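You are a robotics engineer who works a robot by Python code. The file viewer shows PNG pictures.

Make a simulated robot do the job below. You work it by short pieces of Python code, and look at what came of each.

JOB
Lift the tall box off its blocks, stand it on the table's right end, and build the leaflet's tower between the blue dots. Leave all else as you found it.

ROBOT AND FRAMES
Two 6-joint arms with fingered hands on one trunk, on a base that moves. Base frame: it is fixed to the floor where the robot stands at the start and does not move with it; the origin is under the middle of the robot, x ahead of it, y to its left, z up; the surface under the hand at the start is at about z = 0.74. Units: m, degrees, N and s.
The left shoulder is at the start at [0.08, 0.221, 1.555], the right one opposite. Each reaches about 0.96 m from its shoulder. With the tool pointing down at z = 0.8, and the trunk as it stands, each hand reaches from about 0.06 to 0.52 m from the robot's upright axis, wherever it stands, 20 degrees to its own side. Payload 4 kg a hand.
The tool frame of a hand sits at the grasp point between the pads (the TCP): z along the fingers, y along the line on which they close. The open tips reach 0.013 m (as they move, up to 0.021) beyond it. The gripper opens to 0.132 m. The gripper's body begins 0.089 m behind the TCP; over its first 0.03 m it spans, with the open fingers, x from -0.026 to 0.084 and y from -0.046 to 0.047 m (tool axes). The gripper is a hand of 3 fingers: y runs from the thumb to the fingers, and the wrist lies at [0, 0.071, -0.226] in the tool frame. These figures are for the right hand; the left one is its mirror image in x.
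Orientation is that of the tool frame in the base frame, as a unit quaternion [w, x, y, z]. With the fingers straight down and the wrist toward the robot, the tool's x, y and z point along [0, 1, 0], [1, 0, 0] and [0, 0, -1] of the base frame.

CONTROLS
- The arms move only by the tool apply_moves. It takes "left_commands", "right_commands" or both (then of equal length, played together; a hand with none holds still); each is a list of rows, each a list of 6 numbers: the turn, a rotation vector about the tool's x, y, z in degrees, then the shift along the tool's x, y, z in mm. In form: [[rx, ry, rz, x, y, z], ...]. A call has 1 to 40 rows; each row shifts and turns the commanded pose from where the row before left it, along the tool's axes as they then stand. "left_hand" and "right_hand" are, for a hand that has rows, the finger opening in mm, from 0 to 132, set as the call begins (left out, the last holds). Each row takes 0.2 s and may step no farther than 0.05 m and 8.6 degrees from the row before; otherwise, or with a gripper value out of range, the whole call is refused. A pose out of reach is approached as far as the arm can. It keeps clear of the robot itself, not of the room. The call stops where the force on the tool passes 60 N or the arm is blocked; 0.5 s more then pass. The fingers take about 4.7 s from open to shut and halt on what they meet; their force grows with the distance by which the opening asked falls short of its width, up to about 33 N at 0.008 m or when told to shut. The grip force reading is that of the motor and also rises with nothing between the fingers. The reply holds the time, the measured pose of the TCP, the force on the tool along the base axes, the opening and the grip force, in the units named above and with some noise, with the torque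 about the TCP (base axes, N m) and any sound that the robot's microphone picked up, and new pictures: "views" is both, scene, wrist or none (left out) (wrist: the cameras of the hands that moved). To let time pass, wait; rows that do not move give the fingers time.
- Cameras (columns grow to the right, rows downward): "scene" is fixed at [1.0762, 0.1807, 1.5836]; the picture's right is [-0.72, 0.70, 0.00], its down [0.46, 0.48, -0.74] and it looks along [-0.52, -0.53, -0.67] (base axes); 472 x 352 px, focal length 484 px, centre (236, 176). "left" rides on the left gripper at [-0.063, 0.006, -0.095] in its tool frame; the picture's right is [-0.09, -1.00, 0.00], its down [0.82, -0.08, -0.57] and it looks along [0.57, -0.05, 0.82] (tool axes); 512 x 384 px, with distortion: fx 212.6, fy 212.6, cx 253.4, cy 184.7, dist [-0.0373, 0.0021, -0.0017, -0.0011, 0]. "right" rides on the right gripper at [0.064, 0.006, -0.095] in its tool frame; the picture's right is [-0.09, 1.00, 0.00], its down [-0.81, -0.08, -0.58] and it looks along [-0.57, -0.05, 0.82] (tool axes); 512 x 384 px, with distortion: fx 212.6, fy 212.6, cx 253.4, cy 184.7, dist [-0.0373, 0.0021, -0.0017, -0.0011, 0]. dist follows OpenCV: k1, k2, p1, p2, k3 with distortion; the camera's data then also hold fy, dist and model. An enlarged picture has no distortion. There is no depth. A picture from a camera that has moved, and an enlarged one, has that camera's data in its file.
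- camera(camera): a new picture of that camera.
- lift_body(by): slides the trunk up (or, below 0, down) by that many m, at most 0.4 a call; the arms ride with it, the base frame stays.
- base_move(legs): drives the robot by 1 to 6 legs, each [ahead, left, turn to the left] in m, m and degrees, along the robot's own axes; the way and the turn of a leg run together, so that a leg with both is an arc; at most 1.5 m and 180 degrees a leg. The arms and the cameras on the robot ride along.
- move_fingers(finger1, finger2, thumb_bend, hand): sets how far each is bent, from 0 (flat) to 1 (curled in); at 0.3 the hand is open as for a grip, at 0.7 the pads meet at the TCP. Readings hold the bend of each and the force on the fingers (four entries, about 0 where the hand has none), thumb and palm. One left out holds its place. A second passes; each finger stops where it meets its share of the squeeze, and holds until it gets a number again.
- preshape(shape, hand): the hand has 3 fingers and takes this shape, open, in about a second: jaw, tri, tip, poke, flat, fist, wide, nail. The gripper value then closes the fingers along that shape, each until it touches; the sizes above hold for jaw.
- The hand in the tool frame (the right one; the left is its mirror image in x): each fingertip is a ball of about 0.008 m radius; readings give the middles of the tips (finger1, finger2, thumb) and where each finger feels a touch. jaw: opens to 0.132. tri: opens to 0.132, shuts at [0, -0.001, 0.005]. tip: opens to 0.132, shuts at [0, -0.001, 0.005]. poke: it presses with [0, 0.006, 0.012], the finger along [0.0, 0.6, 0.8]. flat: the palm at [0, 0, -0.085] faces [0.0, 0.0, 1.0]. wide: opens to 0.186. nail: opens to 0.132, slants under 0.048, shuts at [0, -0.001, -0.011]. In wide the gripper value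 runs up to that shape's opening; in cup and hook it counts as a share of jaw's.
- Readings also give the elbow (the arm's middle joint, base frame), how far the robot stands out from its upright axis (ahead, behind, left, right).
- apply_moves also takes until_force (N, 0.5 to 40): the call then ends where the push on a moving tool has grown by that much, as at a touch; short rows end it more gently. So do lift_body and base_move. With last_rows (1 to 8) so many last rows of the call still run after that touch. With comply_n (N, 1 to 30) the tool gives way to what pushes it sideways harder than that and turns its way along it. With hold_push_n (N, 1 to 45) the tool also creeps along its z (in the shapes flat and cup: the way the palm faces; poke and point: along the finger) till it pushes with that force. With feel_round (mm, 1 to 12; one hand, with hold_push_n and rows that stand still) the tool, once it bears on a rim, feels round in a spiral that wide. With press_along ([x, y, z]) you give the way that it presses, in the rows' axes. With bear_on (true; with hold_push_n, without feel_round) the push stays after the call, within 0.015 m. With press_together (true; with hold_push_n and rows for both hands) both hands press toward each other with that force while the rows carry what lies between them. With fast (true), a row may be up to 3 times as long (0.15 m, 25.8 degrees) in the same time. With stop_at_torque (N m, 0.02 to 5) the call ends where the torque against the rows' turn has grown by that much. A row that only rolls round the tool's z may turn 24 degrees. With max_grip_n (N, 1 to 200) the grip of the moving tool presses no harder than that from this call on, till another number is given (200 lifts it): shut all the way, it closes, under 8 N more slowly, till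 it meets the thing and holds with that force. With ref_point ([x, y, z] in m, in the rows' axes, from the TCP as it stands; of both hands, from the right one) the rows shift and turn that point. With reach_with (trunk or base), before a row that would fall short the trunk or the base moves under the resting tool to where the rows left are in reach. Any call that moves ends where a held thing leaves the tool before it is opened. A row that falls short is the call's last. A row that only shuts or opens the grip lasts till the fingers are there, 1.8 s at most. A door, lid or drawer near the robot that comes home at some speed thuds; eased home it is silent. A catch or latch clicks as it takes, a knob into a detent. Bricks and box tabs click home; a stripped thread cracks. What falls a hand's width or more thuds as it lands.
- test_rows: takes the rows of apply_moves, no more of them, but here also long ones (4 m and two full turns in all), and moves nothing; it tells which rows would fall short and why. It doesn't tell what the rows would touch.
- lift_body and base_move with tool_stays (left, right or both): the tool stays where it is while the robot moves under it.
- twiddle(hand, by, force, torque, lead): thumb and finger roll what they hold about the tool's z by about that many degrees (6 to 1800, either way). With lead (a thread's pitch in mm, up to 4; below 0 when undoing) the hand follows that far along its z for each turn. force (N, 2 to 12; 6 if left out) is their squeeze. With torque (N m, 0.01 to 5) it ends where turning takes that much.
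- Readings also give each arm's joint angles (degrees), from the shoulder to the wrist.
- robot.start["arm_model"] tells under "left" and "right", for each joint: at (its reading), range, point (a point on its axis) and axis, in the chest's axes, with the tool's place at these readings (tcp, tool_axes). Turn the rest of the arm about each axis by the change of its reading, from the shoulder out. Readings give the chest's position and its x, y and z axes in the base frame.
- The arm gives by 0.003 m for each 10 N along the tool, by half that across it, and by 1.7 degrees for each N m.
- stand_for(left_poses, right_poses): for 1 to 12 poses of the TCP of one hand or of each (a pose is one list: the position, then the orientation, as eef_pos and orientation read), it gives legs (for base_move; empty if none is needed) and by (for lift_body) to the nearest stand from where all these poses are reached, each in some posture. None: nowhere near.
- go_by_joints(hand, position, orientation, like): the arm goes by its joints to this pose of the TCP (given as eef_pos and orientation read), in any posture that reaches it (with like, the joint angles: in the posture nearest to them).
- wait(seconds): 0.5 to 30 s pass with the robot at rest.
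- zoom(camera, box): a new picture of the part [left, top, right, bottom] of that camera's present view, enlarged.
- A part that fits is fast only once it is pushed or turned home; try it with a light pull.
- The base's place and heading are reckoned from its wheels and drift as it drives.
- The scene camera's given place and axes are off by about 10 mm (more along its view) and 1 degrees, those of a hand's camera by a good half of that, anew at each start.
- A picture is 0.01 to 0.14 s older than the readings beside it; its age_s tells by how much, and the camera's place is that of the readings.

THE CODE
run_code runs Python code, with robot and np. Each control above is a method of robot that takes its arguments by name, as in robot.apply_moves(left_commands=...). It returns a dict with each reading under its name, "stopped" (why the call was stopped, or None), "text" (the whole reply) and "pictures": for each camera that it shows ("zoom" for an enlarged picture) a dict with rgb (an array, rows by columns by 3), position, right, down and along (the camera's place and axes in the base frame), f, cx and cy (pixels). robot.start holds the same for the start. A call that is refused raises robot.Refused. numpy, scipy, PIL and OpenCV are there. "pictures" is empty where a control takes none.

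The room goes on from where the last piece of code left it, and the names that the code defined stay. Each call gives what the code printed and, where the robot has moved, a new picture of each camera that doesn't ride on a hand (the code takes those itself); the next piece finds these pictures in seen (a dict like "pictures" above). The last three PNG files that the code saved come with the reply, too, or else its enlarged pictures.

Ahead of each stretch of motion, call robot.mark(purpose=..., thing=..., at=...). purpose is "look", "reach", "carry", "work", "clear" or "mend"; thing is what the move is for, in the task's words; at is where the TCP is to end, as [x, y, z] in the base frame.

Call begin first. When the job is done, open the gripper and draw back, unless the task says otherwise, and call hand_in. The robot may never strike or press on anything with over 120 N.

Request:
begin()

```text
The code runs in /workdir/runs/start0.
t: 0.0
left_eef_pos: [0.6233, 0.0821, 0.9861]
left_orientation: [-0.002, 0.707, 0.708, 0.001]
left_contact_force: [0.3, 0.0, -0.3]
left_wrist_torque: [-0.03, -0.01, -0.01]
left_opening: 0.1319
left_grasp_force: 0.1
left_shape: jaw
left_bend: [0.3, 0.3, 0.3]
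left_finger forces: [0.1, 0.0, 0.1, 0.0, 0.0, 0.0]
left_fingertips: [[-0.0115, 0.0746, 0.0043], [0.0125, 0.0744, 0.005], [0.0003, -0.0751, 0.0038]]
left_joint angles: [-12.7, 47.5, 0.0, 29.1, 9.0, -115.5, 13.7]
left_elbow: [0.3742, 0.1507, 1.3291]
right_eef_pos: [0.5681, -0.3996, 0.943]
right_orientation: [-0.001, 0.707, 0.707, 0.0]
right_contact_force: [0.6, 0.6, -0.3]
right_wrist_torque: [-0.01, -0.01, 0.0]
right_opening: 0.1319
right_grasp_force: 0.1
right_shape: jaw
right_bend: [0.3, 0.3, 0.3]
right_finger forces: [0.0, 0.0, 0.1, 0.1, 0.0, 0.1]
right_fingertips: [[0.0123, 0.0738, 0.005], [-0.0115, 0.0743, 0.0048], [0.0002, -0.0753, 0.0041]]
right_joint angles: [17.8, 37.2, 0.0, 40.7, -12.5, -115.8, -19.4]
right_elbow: [0.3247, -0.2998, 1.2791]
trunk travel left (down, up): [-0.808, 0.032]
robot x, y, heading: [-0.0023, -0.0005, 0.1]
stands out: [0.756, 0.29, 0.305, 0.449]
chest position: [0.0052, -0.0013, 1.5546]
chest axes: [[1.0, 0.0, -0.0036], [0.0, 1.0, 0.0009], [0.0036, -0.0009, 1.0]]
at 0 s; pictures: scene
```

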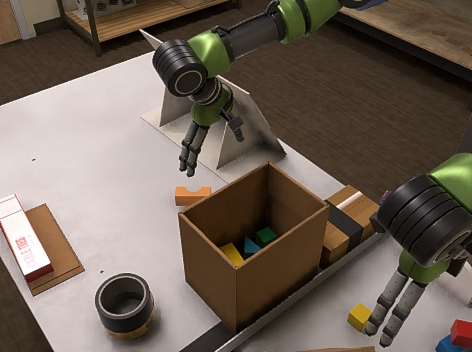

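```python
from PIL import Image
import cv2
def save(p,name,scale=1):
    im=Image.fromarray(np.asarray(p['rgb']).astype(np.uint8))
    if scale!=1: im=im.resize((int(im.width*scale),int(im.height*scale)),Image.LANCZOS)
    im.save(name)
P={}
for c in ['scene','left','right']:
    r=robot.camera(camera=c)
    p=r['pictures'][c]; P[c]=p
    print(c,{k:v for k,v in p.items() if k!='rgb'})
    save(p,c+'.png',2)
print(robot.start.keys())
print(robot.start['arm_model'])
```

```text
scene {'position': array([1.0762, 0.1807, 1.5836]), 'right': array([-0.7183,  0.6957,  0.    ]), 'down': array([ 0.4647,  0.4798, -0.7442]), 'along': array([-0.5178, -0.5346, -0.6679]), 'f': 483.6, 'cx': 236.0, 'cy': 176.0, 'age_s': 0.06}
left {'position': array([0.6297, 0.0191, 1.0794]), 'right': array([-9.956e-01, -9.330e-02,  9.000e-04]), 'down': array([-0.0757,  0.814 ,  0.5758]), 'along': array([-0.0544,  0.5732, -0.8176]), 'f': 212.6, 'cx': 253.4, 'cy': 184.7, 'fy': 212.6, 'dist': array([-0.0373,  0.0021, -0.0017, -0.0011,  0.    ]), 'model': 'radial', 'age_s': 0.043}
right {'position': array([ 0.5738, -0.3355,  1.039 ]), 'right': array([ 0.9957, -0.0933, -0.0018]), 'down': array([-0.0754, -0.8158,  0.5735]), 'along': array([-0.055 , -0.5708, -0.8192]), 'f': 212.6, 'cx': 253.4, 'cy': 184.7, 'fy': 212.6, 'dist': array([-0.0373,  0.0021, -0.0017, -0.0011,  0.    ]), 'model': 'radial', 'age_s': 0.029}
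dict_keys(['stopped', 'text', 't', 'left_eef_pos', 'left_orientation', 'left_contact_force', 'left_wrist_torque', 'left_opening', 'left_grasp_force', 'left_shape', 'left_bend', 'left_finger forces', 'left_fingertips', 'left_joint angles', 'left_elbow', 'right_eef_pos', 'right_orientation', 'right_contact_force', 'right_wrist_torque', 'right_opening', 'right_grasp_force', 'right_shape', 'right_bend', 'right_finger forces', 'right_fingertips', 'right_joint angles', 'right_elbow', 'trunk travel left (down, up)', 'robot x, y, heading', 'stands out', 'chest position', 'chest axes', 'pictures', 'arm_model'])
{'left': {'at': [-12.68, 47.53, 0.0, 29.1, 8.96, -115.54, 13.68], 'range': [[-107.0, 107.0], [-66.0, 124.0], [0.0, 0.0], [2.0, 147.0], [-164.0, 164.0], [-115.0, 115.0], [-172.0, 172.0]], 'point': [[0.074, 0.2223, 0.1038], [0.0744, 0.2222, 0.0002], [0.1556, 0.2039, -0.0754], [0.3701, 0.1557, -0.2239], [0.4656, 0.1342, -0.2857], [0.6865, 0.0845, -0.3387], [0.6419, 0.0844, -0.3926]], 'axis': [[-0.0036, 0.0009, 1.0], [-0.2195, -0.9756, 0.0001], [0.0, 0.0, 0.0], [-0.2195, -0.9756, 0.0001], [-0.95, 0.2138, 0.2276], [-0.1822, -0.9715, 0.1518], [0.6384, 0.0005, 0.7697]], 'slides': [False, False, False, False, False, False, False], 'tcp': [0.6171, 0.0843, -0.5647], 'tool_axes': [[0.0002, 1.0, -0.0009], [1.0, -0.0002, 0.0058], [0.0058, -0.0009, -1.0]]}, 'right': {'at': [17.77, 37.2, 0.0, 40.69, -12.55, -115.84, -19.35], 'range': [[-107.0, 107.0], [-66.0, 124.0], [0.0, 0.0], [2.0, 147.0], [-164.0, 164.0], [-115.0, 115.0], [-172.0, 172.0]], 'point': [[0.074, -0.2193, 0.1042], [0.0744, -0.2194, 0.0006], [0.1395, -0.2403, -0.0887], [0.3201, -0.2981, -0.2742], [0.4146, -0.3284, -0.3339], [0.6313, -0.3978, -0.3818], [0.5866, -0.3978, -0.4357]], 'axis': [[0.0036, -0.0009, -1.0], [-0.3052,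 -0.9523, -0.0002], [0.0, 0.0, 0.0], [-0.3052, -0.9523, -0.0002], [0.9319, -0.2986, -0.2062], [-0.2552, -0.9433, 0.2124], [-0.6382, -0.0006, -0.7699]], 'slides': [False, False, False, False, False, False, False], 'tcp': [0.562, -0.398, -0.6079], 'tool_axes': [[0.0001, 1.0, -0.0009], [1.0, -0.0001, 0.0059], [0.0059, -0.0009, -1.0]]}}
at 0 s; pictures: scene.png, left.png, right.png
```

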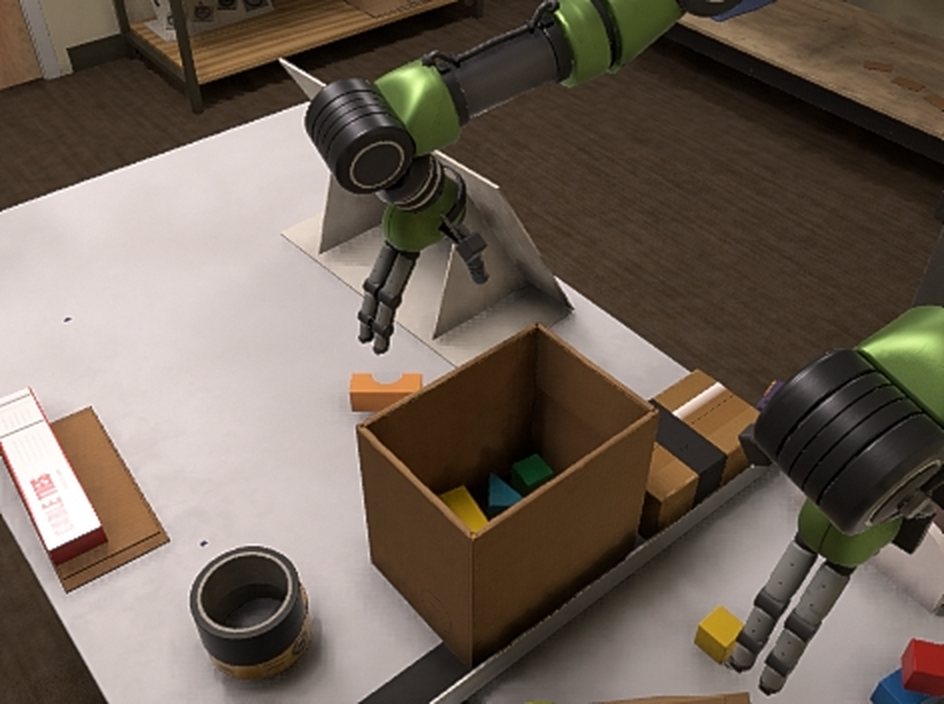

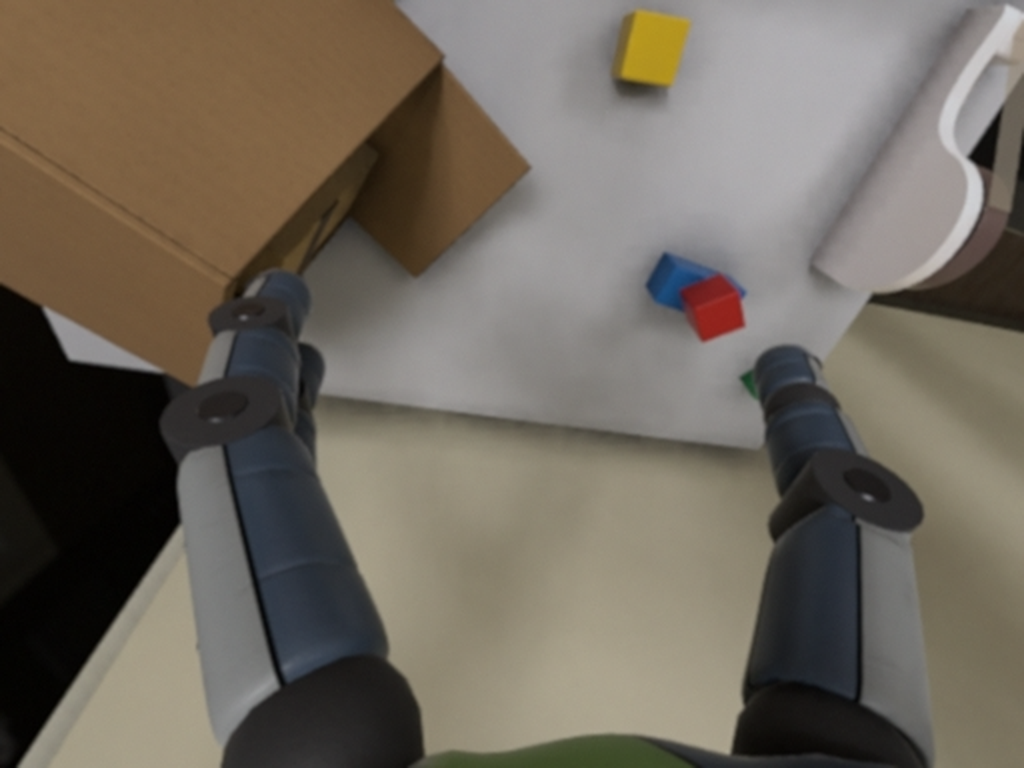

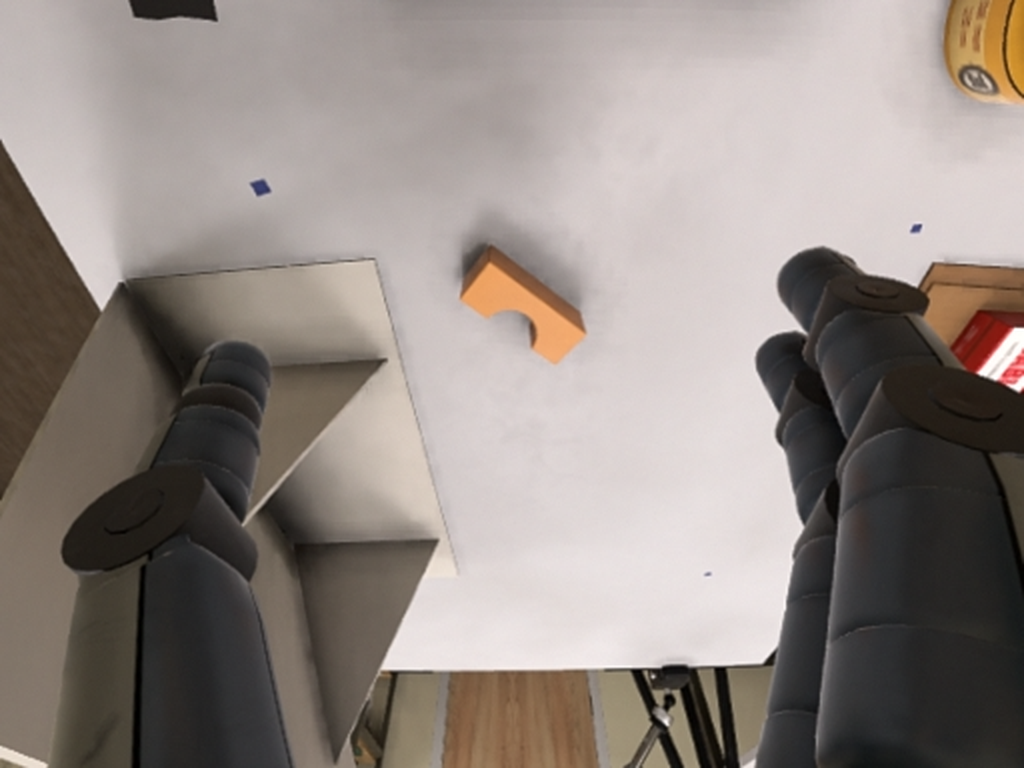

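```python
def ray(p,u,v):
    if 'dist' in p and p.get('dist') is not None:
        K=np.array([[p['f'],0,p['cx']],[0,p.get('fy',p['f']),p['cy']],[0,0,1]])
        x,y=cv2.undistortPoints(np.array([[[u,v]]],float),K,np.array(p['dist']))[0,0]
    else:
        x=(u-p['cx'])/p['f']; y=(v-p['cy'])/p['f']
    d=np.array(p['along'])+x*np.array(p['right'])+y*np.array(p['down'])
    return np.array(p['position']),d/np.linalg.norm(d)
def onz(p,u,v,z=0.74):
    o,d=ray(p,u,v); return o+d*(z-o[2])/d[2]
def proj(p,X):
    X=np.array(X,float)-p['position']
    c=np.array([X@p['right'],X@p['down'],X@p['along']])
    if 'dist' in p and p.get('dist') is not None:
        K=np.array([[p['f'],0,p['cx']],[0,p.get('fy',p['f']),p['cy']],[0,0,1]])
        return cv2.projectPoints(c.reshape(1,1,3),np.zeros(3),np.zeros(3),K,np.array(p['dist']))[0][0,0]
    return np.array([p['cx']+p['f']*c[0]/c[2],p['cy']+p['f']*c[1]/c[2]])
def tri(*obs):
    A=np.zeros((3,3));b=np.zeros(3)
    for p,u,v in obs:
        o,d=ray(p,u,v);M=np.eye(3)-np.outer(d,d);A+=M;b+=M@o
    X=np.linalg.solve(A,b)
    res=[np.linalg.norm(np.cross(X-ray(p,u,v)[0],ray(p,u,v)[1])) for p,u,v in obs]
    return X,np.round(res,4)
np.set_printoptions(precision=4,suppress=True)
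S,L,R=P['scene'],P['left'],P['right']
print('dotA',onz(R,130,93.5),'dotB',onz(R,458,114),onz(S,102,271.5),tri((R,458,114),(S,102,271.5)))
print('dotC',onz(R,354,287),onz(S,33.5,160),tri((R,354,287),(S,33.5,160)))
print('stand base',tri((R,228,287),(S,140.5,117)),onz(R,187,129),onz(R,62,140), onz(S,287,155))
Z={}
for n,b in dict(box=[160,145,345,340],rightend=[0,20,236,200],near=[300,160,472,352]).items():
    z=robot.zoom(camera='scene',box=b)['pictures']['zoom'];Z[n]=z;save(z,n+'.png'); print(n,z['rgb'].shape,z['f'],z['cx'],z['cy'])
```

```text
dotA [ 0.4032 -0.3805  0.74  ] dotB [ 0.8588 -0.448   0.74  ] [ 0.8412 -0.4742  0.74  ] (array([ 0.8459, -0.4486,  0.7601]), array([0.0082, 0.0082]))
dotC [ 0.7901 -0.9008  0.74  ] [ 0.7714 -0.9232  0.74  ] (array([ 0.7818, -0.89  ,  0.755 ]), array([0.0086, 0.0086]))
stand base (array([ 0.4508, -0.8785,  0.7394]), array([0.0069, 0.0069])) [ 0.4666 -0.4364  0.74  ] [ 0.2683 -0.4337  0.74  ] [ 0.2616 -0.4591  0.74  ]
box (352, 472, 3) 872.9 206.2 56.0
rightend (352, 472, 3) 945.6 461.5 305.1
near (352, 472, 3) 886.5 39.3 29.3
at 0 s; pictures: box.png, rightend.png, near.png
```

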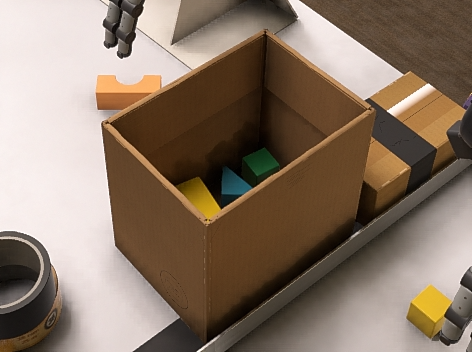

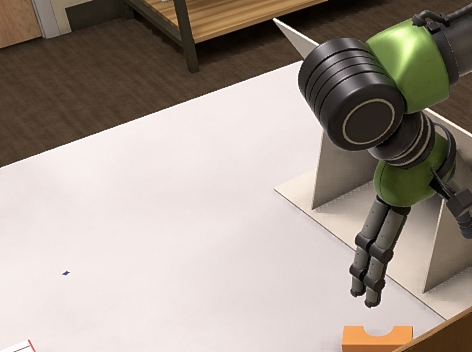

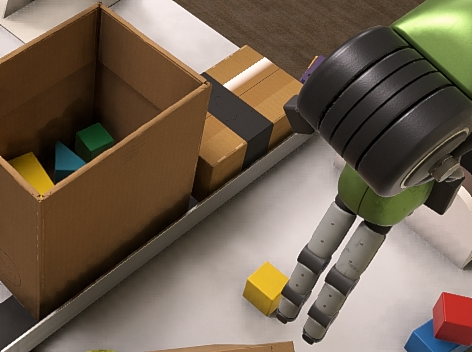

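```python
def zoom(cam,b,name=None,scale=2):
    z=robot.zoom(camera=cam,box=b)['pictures']['zoom']
    if name: save(z,name+'.png',scale)
    return z
Z['in']=zoom('scene',[205,215,295,282],'a')
Z['rail']=zoom('scene',[160,270,280,352],'b')
Z['par']=zoom('scene',[305,170,425,290],'c')
for nm,uv in dict(edge1=(0,106),edge2=(150,52),front1=(290,142),front2=(345,184),far1=(0,259),far2=(52,350)).items(): print(nm,onz(S,*uv))
for nm,uv in dict(e1=(195,335),e2=(385,332),f1=(0,72),f2=(50,153)).items(): print(nm,onz(R,*uv))
for nm,uv in dict(e1=(160,198),e2=(380,224),f1=(435,146),e3=(35,179)).items(): print(nm,onz(L,*uv))
```

```text
edge1 [ 0.723  -1.2402  0.74  ]
edge2 [ 0.1758 -1.2009  0.74  ]
front1 [ 0.2119 -0.4917  0.74  ]
front2 [ 0.2428 -0.278   0.74  ]
far1 [ 0.9834 -0.6588  0.74  ]
far2 [ 1.0065 -0.3843  0.74  ]
e1 [ 0.285  -1.1788  0.74  ]
e2 [ 0.9645 -1.2314  0.74  ]
f1 [ 0.2397 -0.3345  0.74  ]
f2 [ 0.2344 -0.4526  0.74  ]
e1 [0.7951 0.3083 0.74  ]
e2 [0.3077 0.3402 0.74  ]
f1 [0.2925 0.1437 0.74  ]
e3 [1.0404 0.2844 0.74  ]
at 0 s; pictures: a.png, b.png, c.png
```

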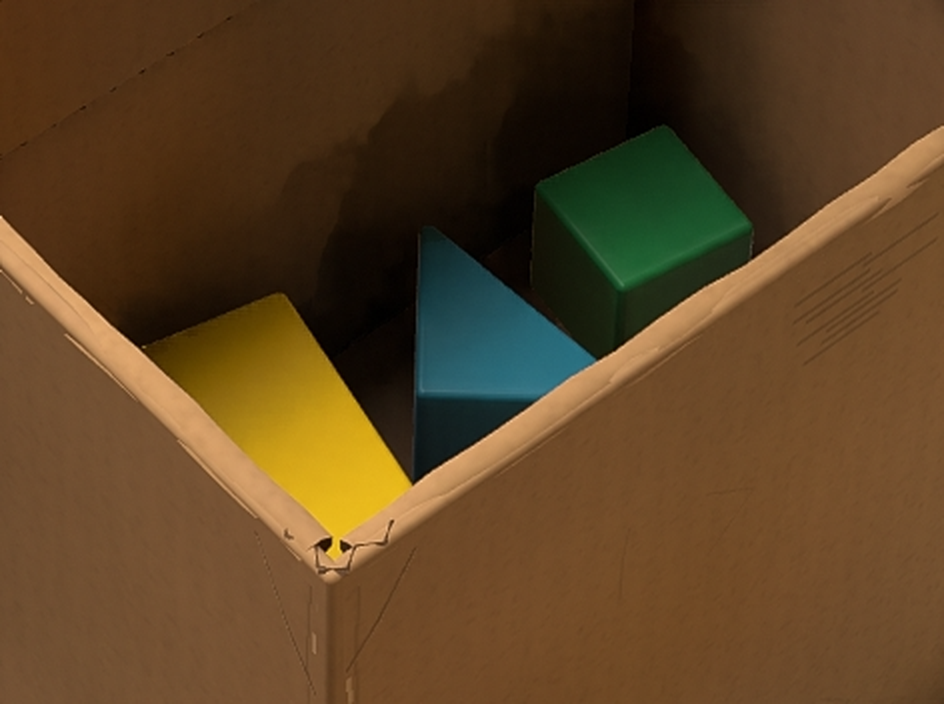

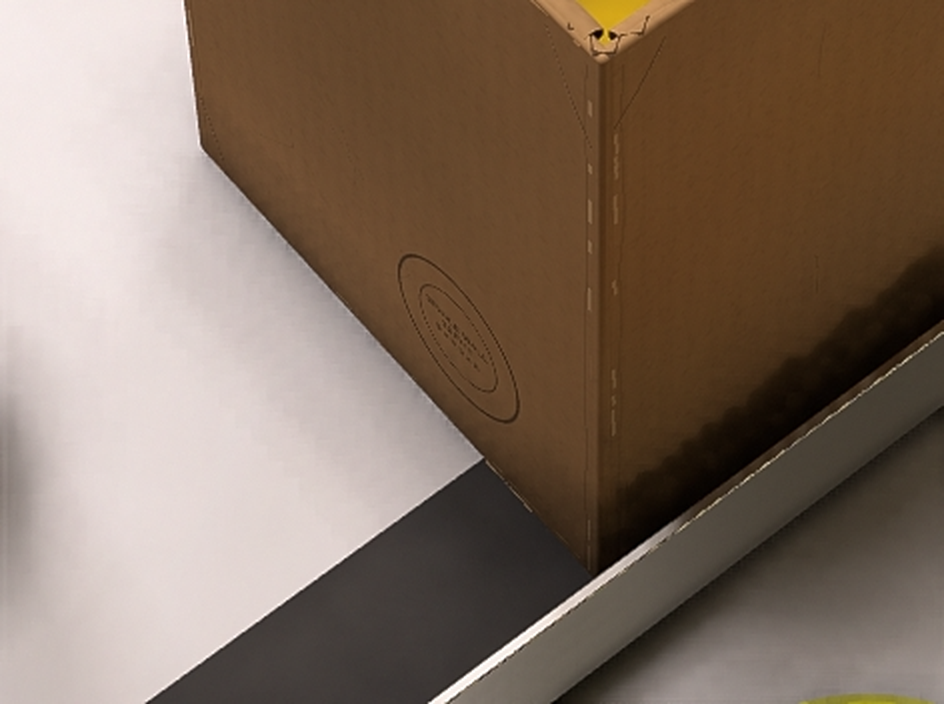

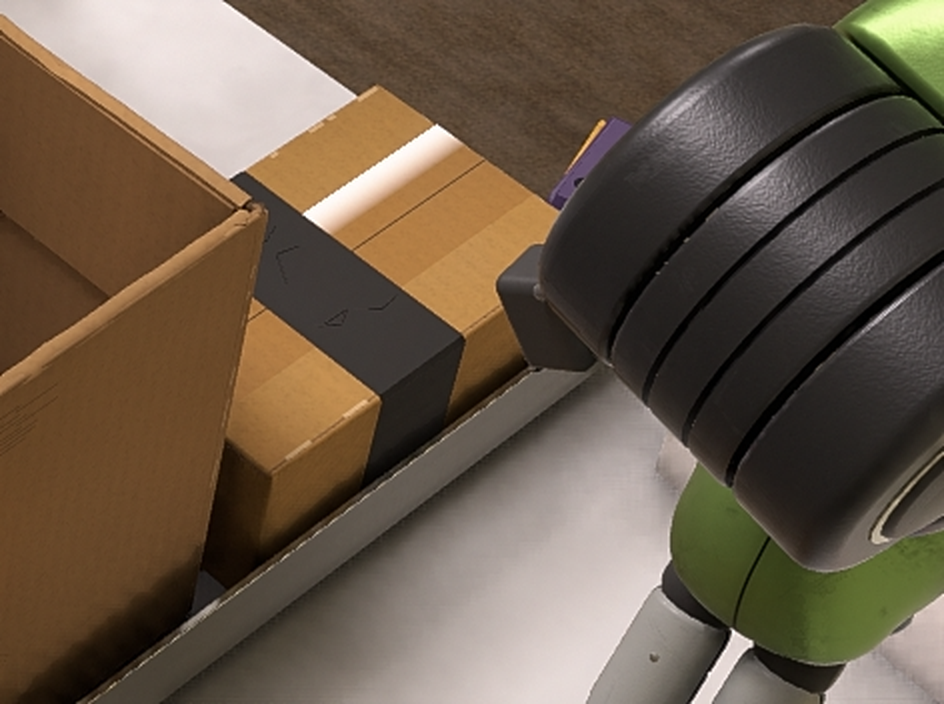

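```python
zb=Z['box']
bot={'FR':(115.5,247),'FL':(207,341)}
top={'FR':(103,123),'NR':(266,30),'NL':(374,110),'FL':(207,223)}
for k,uv in bot.items():
    B=onz(zb,*uv); o,d=ray(zb,*top[k])
    t=((B-o)[:2]@d[:2])/(d[:2]@d[:2]); print(k,B,o+t*d)
for h in (0.93,0.95,0.96,0.97):
    c={k:onz(zb,*uv,h) for k,uv in top.items()}; print(h,c, np.linalg.norm(c['FR']-c['FL']),np.linalg.norm(c['FR']-c['NR']))
Z['r1']=zoom('right',[0,0,256,192],'a')
Z['r2']=zoom('right',[256,0,512,192],'b')
Z['l1']=zoom('left',[256,0,512,230],'c')
```

```text
FR [ 0.7294 -0.329   0.74  ] [ 0.7279 -0.3279  0.9478]
FL [ 0.7366 -0.1687  0.74  ] [ 0.7366 -0.1688  0.9431]
0.93 {'FR': array([ 0.7181, -0.3422,  0.93  ]), 'NR': array([ 0.4883, -0.3266,  0.93  ]), 'NL': array([ 0.5021, -0.1591,  0.93  ]), 'FL': array([ 0.7297, -0.176 ,  0.93  ])} 0.16661864065953738 0.23037109469347739
0.95 {'FR': array([ 0.7291, -0.3262,  0.95  ]), 'NR': array([ 0.5063, -0.3111,  0.95  ]), 'NL': array([ 0.5196, -0.1487,  0.95  ]), 'FL': array([ 0.7403, -0.1651,  0.95  ])} 0.16152015104327253 0.22332179559024978
0.96 {'FR': array([ 0.7346, -0.3182,  0.96  ]), 'NR': array([ 0.5153, -0.3034,  0.96  ]), 'NL': array([ 0.5284, -0.1435,  0.96  ]), 'FL': array([ 0.7456, -0.1596,  0.96  ])} 0.15897090623514 0.2197971460386361
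0.97 {'FR': array([ 0.74  , -0.3102,  0.97  ]), 'NR': array([ 0.5243, -0.2956,  0.97  ]), 'NL': array([ 0.5372, -0.1383,  0.97  ]), 'FL': array([ 0.7509, -0.1541,  0.97  ])} 0.15642166142700753 0.2162724964870223
at 0 s; pictures: a.png, b.png, c.png
```

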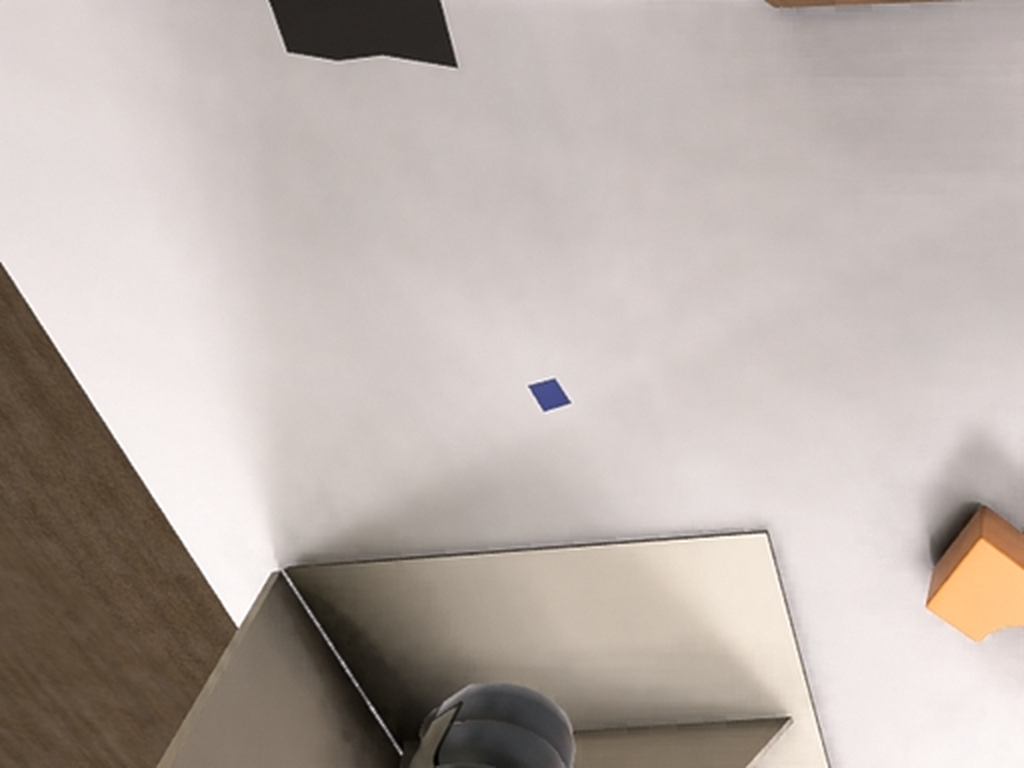

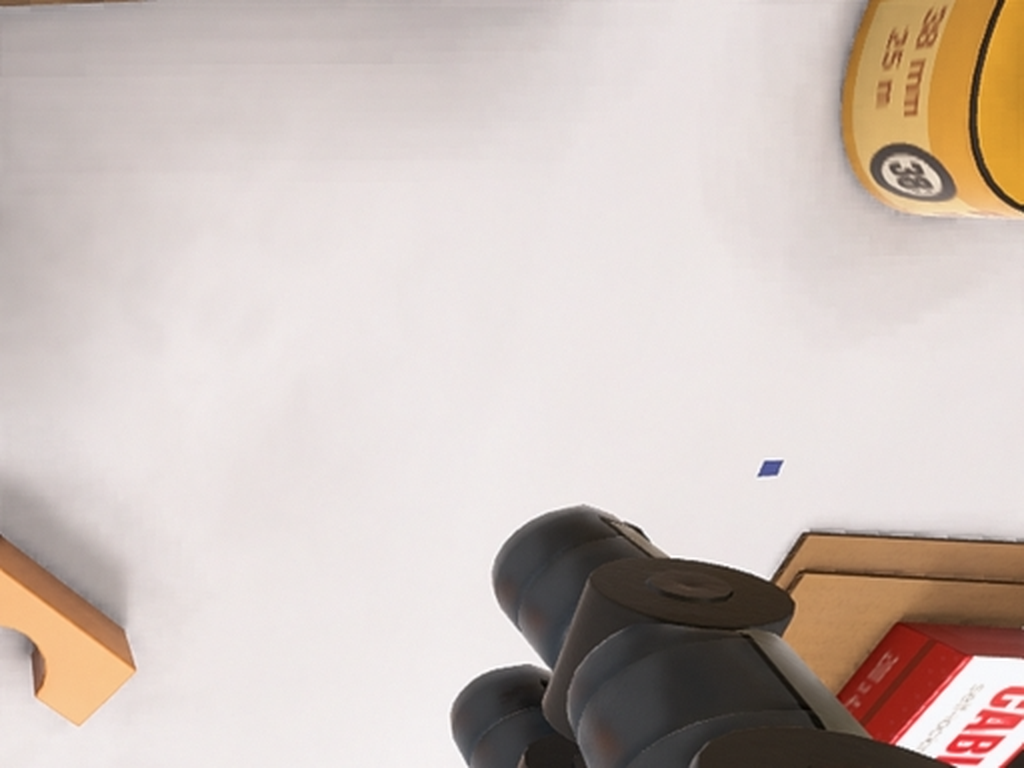

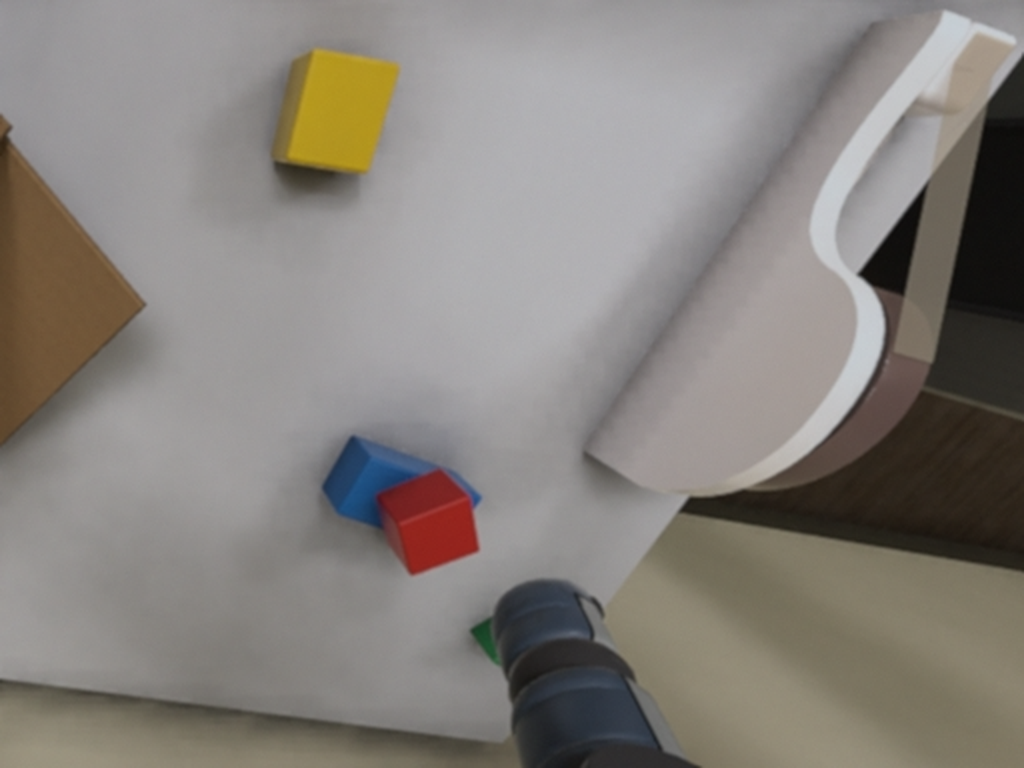

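```python
from scipy.spatial.transform import Rotation as Rot, Slerp
from scipy.optimize import least_squares
AM=robot.start['arm_model']
def q2R(q): return Rot.from_quat([q[1],q[2],q[3],q[0]]).as_matrix()
def R2q(M):
    q=Rot.from_matrix(M).as_quat(); return [q[3],q[0],q[1],q[2]]
def rodr(a,t):
    K=np.array([[0,-a[2],a[1]],[a[2],0,-a[0]],[-a[1],a[0],0]]); return np.eye(3)+np.sin(t)*K+(1-np.cos(t))*K@K
def fk(h,q,pts=False):
    m=AM[h];M=np.eye(3);t=np.zeros(3);J=[]
    for i in range(7):
        a=np.array(m['axis'][i]);p=np.array(m['point'][i])
        J.append(M@p+t)
        if np.linalg.norm(a)<.5: continue
        Ri=rodr(a/np.linalg.norm(a),np.radians(q[i]-m['at'][i]))
        t=t+M@(p-Ri@p);M=M@Ri
    X=M@np.array(m['tcp'])+t;T=M@np.array(m['tool_axes']).T
    return (X,T,J) if pts else (X,T)
idx=[0,1,3,4,5,6]
def ik(h,X,T,chest,q0,yaw=0):
    C=rodr([0,0,1],np.radians(yaw))
    Xc=C.T@(np.array(X)-chest);Tc=C.T@T
    rg=np.array(AM[h]['range'])[idx]
    def f(x):
        q=np.zeros(7);q[idx]=x;p,M=fk(h,q)
        return np.r_[(p-Xc)*1000,np.degrees(Rot.from_matrix(Tc.T@M).as_rotvec())*3]
    x0=np.clip(np.array(q0,float)[idx],rg[:,0]+.01,rg[:,1]-.01)
    s=least_squares(f,x0,bounds=(rg[:,0],rg[:,1]),max_nfev=60)
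    q=np.zeros(7);q[idx]=s.x
    return q,np.linalg.norm(s.fun)
def down(psi,tilt=0,roll=0):
    # tool y (thumb->fingers) at heading psi; tilt about tool x, roll about tool y
    c,s=np.cos(np.radians(psi)),np.sin(np.radians(psi))
    y=np.array([c,s,0]);z=np.array([0,0,-1.]);x=np.cross(y,z)
    return np.c_[x,y,z]@rodr([1,0,0],np.radians(tilt))@rodr([0,1,0],np.radians(roll))
st=robot.start
ch=np.array(st['chest position'])
print(fk('right',st['right_joint angles'])[0]+ch)
for psi in (0,45,86,135,180,-45,-94,-135):
    for z in (0.92,1.0,1.1):
        q,e=ik('right',[0.62,-0.22,z],down(psi),ch,st['right_joint angles']); print(psi,z,q.round(0),round(e,1))
for uv,y in (((249,94),-0.465),((139.5,29),-0.89)):
    o,d=ray(S,*uv);print(o+d*(y-o[1])/d[1])
print('bench',onz(S,337,20,0.0),onz(S,472,78,0.0),onz(S,337,14,0.15),onz(S,472,66,0.15),'shelf leg',onz(S,99,56,0))
zoom('scene',[150,70,290,185],'a')
zoom('left',[0,0,280,220],'b')
zoom('right',[150,230,420,384],'c')
```

```text
[ 0.5674 -0.3993  0.9467]
0 0.92 [  -0.   50.    0.   12.    0. -100.    0.] 8.9
0 1.0 [  -0.   53.    0.   18.    0. -115.    0.] 15.4
0 1.1 [  -0.   67.    0.    2.    0. -115.    0.] 47.3
45 0.92 [ -5.  47.   0.  17. -25. -96. -36.] 0.0
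45 1.0 [  -5.   37.    0.   48.  -28. -115.  -47.] 10.6
45 1.1 [  -5.   68.    0.    2.  -26. -114.  -42.] 48.7
86 0.92 [ -7.  30.   0.  48. -39. -88. -74.] 0.0
86 1.0 [  -7.   27.    0.   67.  -40. -100.  -84.] 0.0
86 1.1 [  -7.   29.    0.   81.  -43. -112.  -95.] 0.0
135 0.92 [  -6.   18.    0.   67.  -34.  -62. -119.] 0.0
135 1.0 [  -6.   17.    0.   82.  -31.  -74. -127.] 0.0
135 1.1 [  -6.   20.    0.   94.  -30.  -87. -135.] 0.0
180 0.92 [  -2.   14.    0.   73.   -7.  -47. -172.] 13.0
180 1.0 [  -2.   13.    0.   87.   -7.  -60. -172.] 16.7
180 1.1 [  -2.   17.    0.   99.   -6.  -76. -172.] 21.1
-45 0.92 [  5.  47.   0.  17.  25. -96.  36.] 0.0
-45 1.0 [   5.   37.    0.   48.   28. -115.   47.] 10.3
-45 1.1 [   5.   68.    0.    2.   26. -114.   42.] 48.8
-94 0.92 [  7.  28.   0.  52.  40. -85.  81.] 0.0
-94 1.0 [  7.  25.   0.  69.  40. -96.  91.] 0.0
-94 1.1 [   7.   27.    0.   83.   42. -108.  101.] 0.0
-135 0.92 [  6.  18.   0.  67.  34. -62. 119.] 0.0
-135 1.0 [  6.  17.   0.  82.  31. -74. 127.] 0.0
-135 1.1 [  6.  20.   0.  94.  30. -87. 135.] 0.0
[ 0.4103 -0.465   0.9979]
[ 0.4022 -0.89    1.0064]
bench [-1.9505 -1.8332  0.    ] [-1.8715 -0.7145  0.    ] [-1.744 -1.703  0.15 ] [-1.7243 -0.694   0.15  ] shelf leg [-0.3317 -2.6073  0.    ]
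at 0 s; pictures: a.png, b.png, c.png
```

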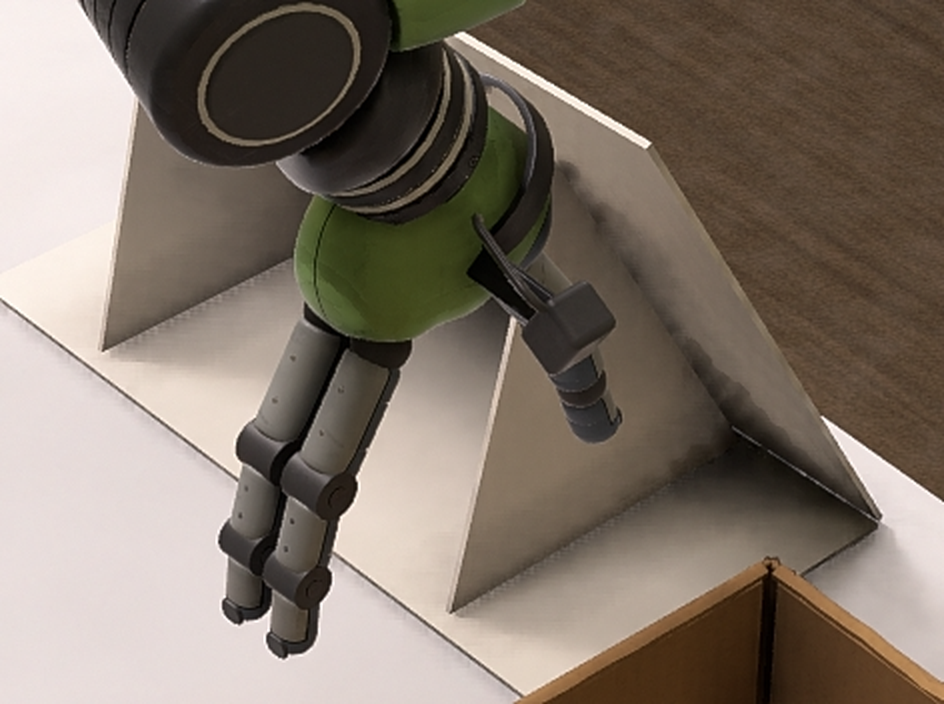

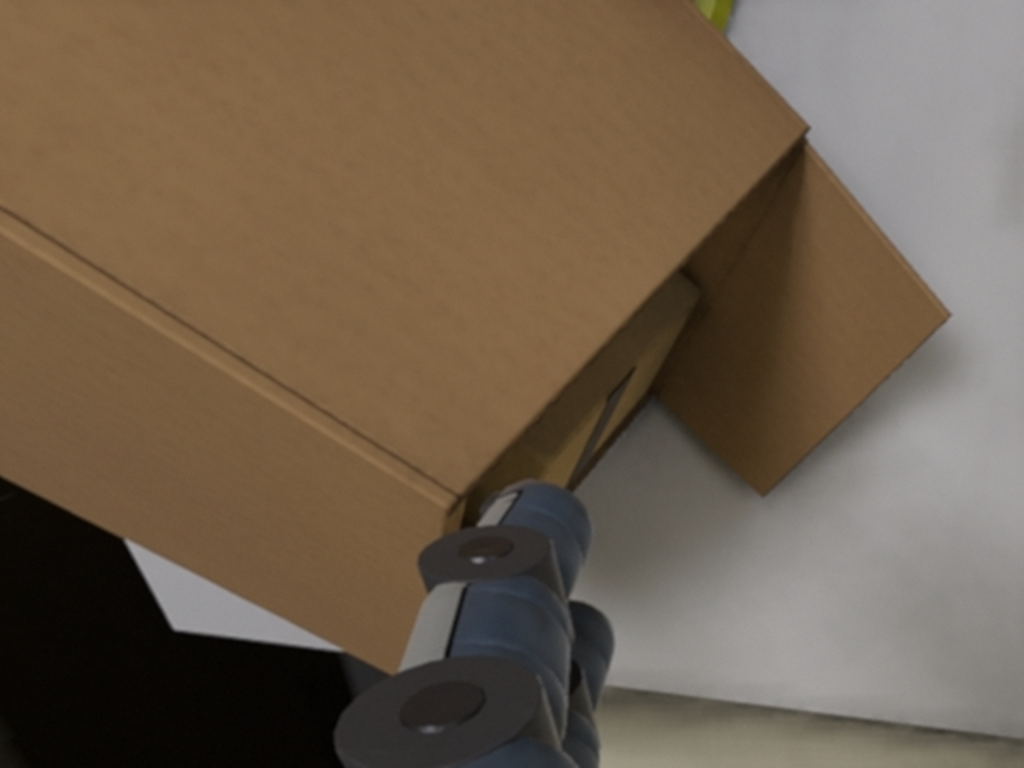

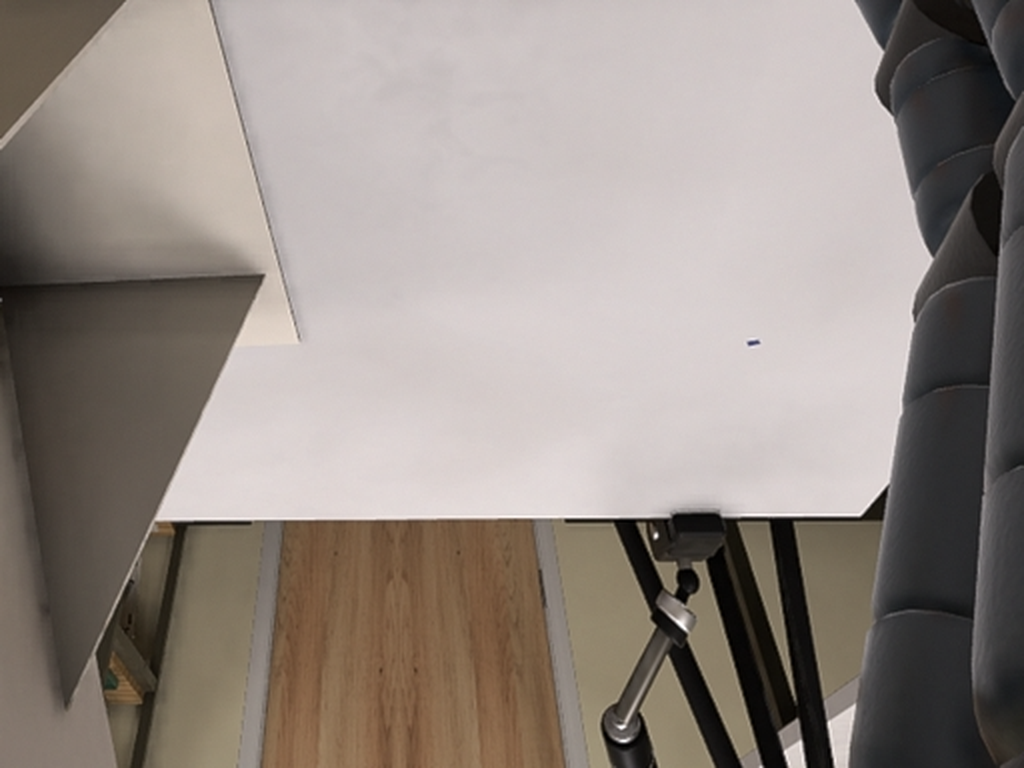

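```python
def tool_pt(p,u,v,xplane,st,h='right'):
    T=q2R(st[h+'_orientation']);X=np.array(st[h+'_eef_pos'])
    o,d=ray(p,u,v);o=T.T@(o-X);d=T.T@d
    return o+d*(xplane-o[0])/d[0]
for n,uv,xp in (('pip',(481,203),.022),('dip',(436,145.5),.022),('tip',(408,141),.012),('th ip',(67,256),.011),('th tip',(117,188),0)):
    print(n,tool_pt(R,*uv,xp,st))
for base_y in (0,-0.25,-0.35,-0.45):
  for X in ([0.5,-1.07,0.92],[0.5,-1.07,1.2],[0.6,-1.07,0.92],[0.6,-1.07,1.2]):
    q,e=ik('right',X,down(86),ch+[0,base_y,0],[30,30,0,50,-40,-90,-80])
    q2,e2=ik('right',X,down(-94),ch+[0,base_y,0],[30,30,0,50,40,-90,80])
    print(base_y,X,q.round(0),round(e,1),q2.round(0),round(e2,1))
for X in ([0.62,-0.22,1.0],[0.62,-0.22,1.05],[0.62,-0.22,1.1],[0.62,-0.22,1.15],[0.62,-0.5,1.05],[0.62,-0.7,1.05]):
    q,e=ik('right',X,down(86),ch,[30,30,0,50,-40,-90,-80])
    q2,e2=ik('right',X,down(-94),ch,[30,30,0,50,40,-90,80])
    print(X,q.round(0),round(e,1),q2.round(0),round(e2,1))
print(onz(R,338,334))
```

```text
pip [ 0.022   0.065  -0.0529]
dip [ 0.022   0.0767 -0.0177]
tip [0.012  0.0836 0.0082]
th ip [ 0.011  -0.0622 -0.0533]
th tip [ 0.     -0.0804  0.0031]
0 [0.5, -1.07, 0.92] [ 63.  54.   0.  12. -77. -14. -80.] 209.5 [ 65.  56.   0.  12.  19. -57.  19.] 252.8
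0 [0.5, -1.07, 1.2] [  62.   72.    0.   12.  -37.  -27. -123.] 120.5 [ 65.  74.   0.  12.  19. -77.  25.] 182.3
0 [0.6, -1.07, 0.92] [ 58.  55.   0.  12. -80. -16. -72.] 249.5 [ 60.  57.   0.  12.  23. -53.  22.] 287.5
0 [0.6, -1.07, 1.2] [  57.   71.    0.   12.  -46.  -25. -110.] 159.5 [ 60.  73.   0.  12.  22. -70.  28.] 214.0
-0.25 [0.5, -1.07, 0.92] [  52.   51.    0.   12.  -51.  -30. -100.] 53.6 [ 58.  53.   0.  12.  22. -74.  28.] 106.8
-0.25 [0.5, -1.07, 1.2] [  51.   57.    0.   45.  -27.  -73. -136.] 0.0 [  58.   75.    0.   12.   24. -107.   38.] 45.8
-0.25 [0.6, -1.07, 0.92] [ 47.  51.   0.  12. -57. -28. -88.] 98.2 [ 51.  54.   0.  12.  26. -66.  31.] 142.9
-0.25 [0.6, -1.07, 1.2] [  45.   73.    0.   12.  -35.  -56. -119.] 22.2 [ 52.  75.   0.  12.  26. -96.  42.] 79.5
-0.35 [0.5, -1.07, 0.92] [  45.   50.    0.   12.  -46.  -41. -101.] 6.3 [ 54.  52.   0.  12.  24. -82.  33.] 59.2
-0.35 [0.5, -1.07, 1.2] [  45.   42.    0.   74.  -29.  -88. -138.] 0.0 [  54.   78.    0.    2.   26. -111.   43.] 0.7
-0.35 [0.6, -1.07, 0.92] [ 40.  51.   0.  12. -51. -37. -91.] 51.9 [ 47.  53.   0.  12.  28. -72.  36.] 96.1
-0.35 [0.6, -1.07, 1.2] [  39.   57.    0.   46.  -32.  -79. -126.] 0.0 [  48.   74.    0.   12.   29. -105.   49.] 34.3
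-0.45 [0.5, -1.07, 0.92] [  38.   27.    0.   53.  -38.  -61. -111.] 0.0 [ 48.  50.   0.  12.  27. -88.  38.] 17.4
-0.45 [0.5, -1.07, 1.2] [  38.   33.    0.   92.  -33.  -98. -136.] 0.0 [  50.   36.    0.   80.   44. -115.   76.] 84.2
-0.45 [0.6, -1.07, 0.92] [ 32.  50.   0.  12. -48. -48. -89.] 15.3 [ 42.  52.   0.  12.  30. -78.  41.] 55.6
-0.45 [0.6, -1.07, 1.2] [  32.   45.    0.   69.  -35.  -92. -127.] 0.0 [  42.   69.    0.   21.   34. -115.   60.] 5.7
[0.62, -0.22, 1.0] [  -7.   27.    0.   67.  -40. -100.  -84.] 0.0 [  7.  25.   0.  69.  40. -96.  91.] 0.0
[0.62, -0.22, 1.05] [  -7.   27.    0.   75.  -41. -107.  -89.] 0.0 [   7.   26.    0.   77.   41. -102.   96.] 0.0
[0.62, -0.22, 1.1] [  -7.   29.    0.   81.  -43. -112.  -95.] 0.0 [   7.   27.    0.   83.   42. -108.  101.] 0.0
[0.62, -0.22, 1.15] [  -8.   30.    0.   87.  -45. -115. -100.] 9.1 [   7.   30.    0.   88.   44. -113.  106.] 0.0
[0.62, -0.5, 1.05] [  21.   34.    0.   64.  -38.  -86. -108.] 0.0 [  33.   47.    0.   41.   36. -107.   66.] 0.0
[0.62, -0.7, 1.05] [  37.   61.    0.   12.  -41.  -54. -104.] 10.2 [ 45.  63.   0.  12.  29. -88.  44.] 58.0
[ 0.7946 -1.2215  0.74  ]
at 0 s; pictures: none, as the robot has not moved
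```

```python
from scipy.interpolate import PchipInterpolator
st=dict(robot.start)
def upd(r):
    global st
    st={**st,**{k:v for k,v in r.items() if k!='pictures'}}; return r
def pose(h): return np.array(st[h+'_eef_pos']),q2R(st[h+'_orientation'])
def path(h,wps,step=0.035,rstep=7.0,n=None,start=None,ease=True):
    X0,T0=pose(h) if start is None else start
    Xs=[X0]+[np.array(w[0],float) for w in wps];Ts=[T0]
    for w in wps: Ts.append(Ts[-1] if w[1] is None else w[1])
    s=[0]
    for i in range(1,len(Xs)):
        a=np.degrees(Rot.from_matrix(Ts[i-1].T@Ts[i]).magnitude())
        s.append(s[-1]+max(np.linalg.norm(Xs[i]-Xs[i-1])/step,a/rstep,1e-3))
    s=np.array(s);fx=PchipInterpolator(s,np.array(Xs));fr=Slerp(s,Rot.from_matrix(Ts))
    N=n or int(np.ceil(s[-1]))+(2 if ease else 0)
    while True:
        w=np.ones(N)
        if ease and N>=4: w[0]=w[-1]=.35;w[1]=w[-2]=.7
        u=np.clip(np.r_[0,np.cumsum(w)]/w.sum()*s[-1],0,s[-1])
        PX=fx(u);PT=fr(u).as_matrix();rows=[]
        for i in range(N):
            rows.append(np.r_[np.degrees(Rot.from_matrix(PT[i].T@PT[i+1]).as_rotvec()),PT[i].T@(PX[i+1]-PX[i])*1000])
        rows=np.array(rows)
        if np.linalg.norm(rows[:,:3],axis=1).max()<8.5 and np.linalg.norm(rows[:,3:],axis=1).max()<49: break
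        N+=1
    return rows.tolist(),PX,PT
def check(h,PX,PT,q=None,chest=None,every=3):
    q=st[h+'_joint angles'] if q is None else q
    chest=np.array(st['chest position']) if chest is None else np.array(chest)
    for i in range(len(PX)):
        q,e=ik(h,PX[i]+[0,0,.004],PT[i],chest,q,st['robot x, y, heading'][2])
        if i%every==0 or i==len(PX)-1 or e>1:
            J=fk(h,q,True)[2]
            print(i,PX[i].round(3),q.round(0),round(e,1),'elb',(J[3]+chest).round(2),'wr',(J[5]+chest).round(2))
    return q
def show(h,r=None):
    X,T=pose(h)
    print(h,'t',st['t'],'pos',X,'psi %.1f'%np.degrees(np.arctan2(T[1,1],T[0,1])),'z',T[:,2].round(3),'F',st[h+'_contact_force'],'M',st[h+'_wrist_torque'],'open',st[h+'_opening'],'grip',st[h+'_grasp_force'],'ff',st[h+'_finger forces'],'q',st[h+'_joint angles'],'stopped',st['stopped'])
    for l in st['text'].split('\n'):
        if 'sound' in l.lower() or 'heard' in l.lower() or 'short' in l.lower(): print('  ',l)
def go(h,wps,hand=None,step=0.035,rstep=7.0,ease=True,n=None,**kw):
    rows,PX,PT=path(h,wps,step,rstep,ease=ease,n=n)
    a={h+'_commands':rows}
    if hand is not None: a[h+'_hand']=hand
    r=upd(robot.apply_moves(**a,**kw));show(h);return r
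def cam(c,name=None,scale=2):
    p=robot.camera(camera=c)['pictures'][c]
    if name: save(p,name+'.png',scale)
    return p
wps=[([0.585,-0.385,1.01],down(30)),([0.615,-0.275,1.03],down(86))]
rows,PX,PT=path('right',wps);check('right',PX,PT)
print(robot.test_rows(right_commands=rows)['text'])
```

```text
0 [ 0.568 -0.4    0.943] [  18.   39.    0.   38.  -13. -115.  -19.] 1.7 elb [ 0.33 -0.3   1.29] wr [ 0.64 -0.4   1.17]
1 [ 0.569 -0.399  0.95 ] [  18.   39.    0.   37.  -14. -115.  -22.] 4.8 elb [ 0.34 -0.3   1.29] wr [ 0.64 -0.4   1.18]
2 [ 0.572 -0.399  0.963] [  17.   41.    0.   36.  -17. -115.  -26.] 10.9 elb [ 0.34 -0.3   1.3 ] wr [ 0.65 -0.4   1.18]
3 [ 0.576 -0.396  0.981] [  16.   43.    0.   35.  -21. -115.  -33.] 18.5 elb [ 0.35 -0.3   1.31] wr [ 0.67 -0.39  1.2 ]
4 [ 0.579 -0.392  0.996] [  15.   42.    0.   39.  -24. -115.  -40.] 24.0 elb [ 0.35 -0.29  1.3 ] wr [ 0.67 -0.38  1.21]
5 [ 0.583 -0.387  1.007] [  14.   34.    0.   55.  -29. -115.  -50.] 23.9 elb [ 0.32 -0.28  1.27] wr [ 0.65 -0.36  1.22]
6 [ 0.587 -0.382  1.012] [  13.   32.    0.   60.  -32. -115.  -56.] 17.8 elb [ 0.31 -0.27  1.26] wr [ 0.64 -0.35  1.23]
7 [ 0.59  -0.375  1.016] [  11.   31.    0.   62.  -34. -115.  -61.] 10.4 elb [ 0.3  -0.27  1.26] wr [ 0.64 -0.33  1.24]
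8 [ 0.594 -0.366  1.02 ] [  10.   31.    0.   64.  -36. -115.  -66.] 2.7 elb [ 0.3  -0.26  1.25] wr [ 0.64 -0.32  1.25]
9 [ 0.597 -0.355  1.023] [   8.   30.    0.   66.  -38. -114.  -71.] 0.0 elb [ 0.3  -0.25  1.25] wr [ 0.64 -0.3   1.25]
12 [ 0.608 -0.312  1.029] [   3.   27.    0.   72.  -40. -107.  -85.] 0.0 elb [ 0.29 -0.23  1.24] wr [ 0.63 -0.25  1.26]
15 [ 0.615 -0.275  1.03 ] [  -2.   26.    0.   75.  -41. -102.  -93.] 0.0 elb [ 0.28 -0.22  1.23] wr [ 0.62 -0.21  1.26]
right hand would fall short: row 1, 2, 3, 4, 5 (row 1: joint 5 at its end (1 is at the shoulder); short by 0.005 m and 1.0 degrees; another posture of the arm reaches the last pose; with reach_with the robot looks for a place from which the rows are in reach)
right fingertips at the last pose, as now bent (base frame): [[0.607, -0.199, 1.026], [0.631, -0.201, 1.026], [0.609, -0.349, 1.027]]
at 0 s; pictures: scene
```

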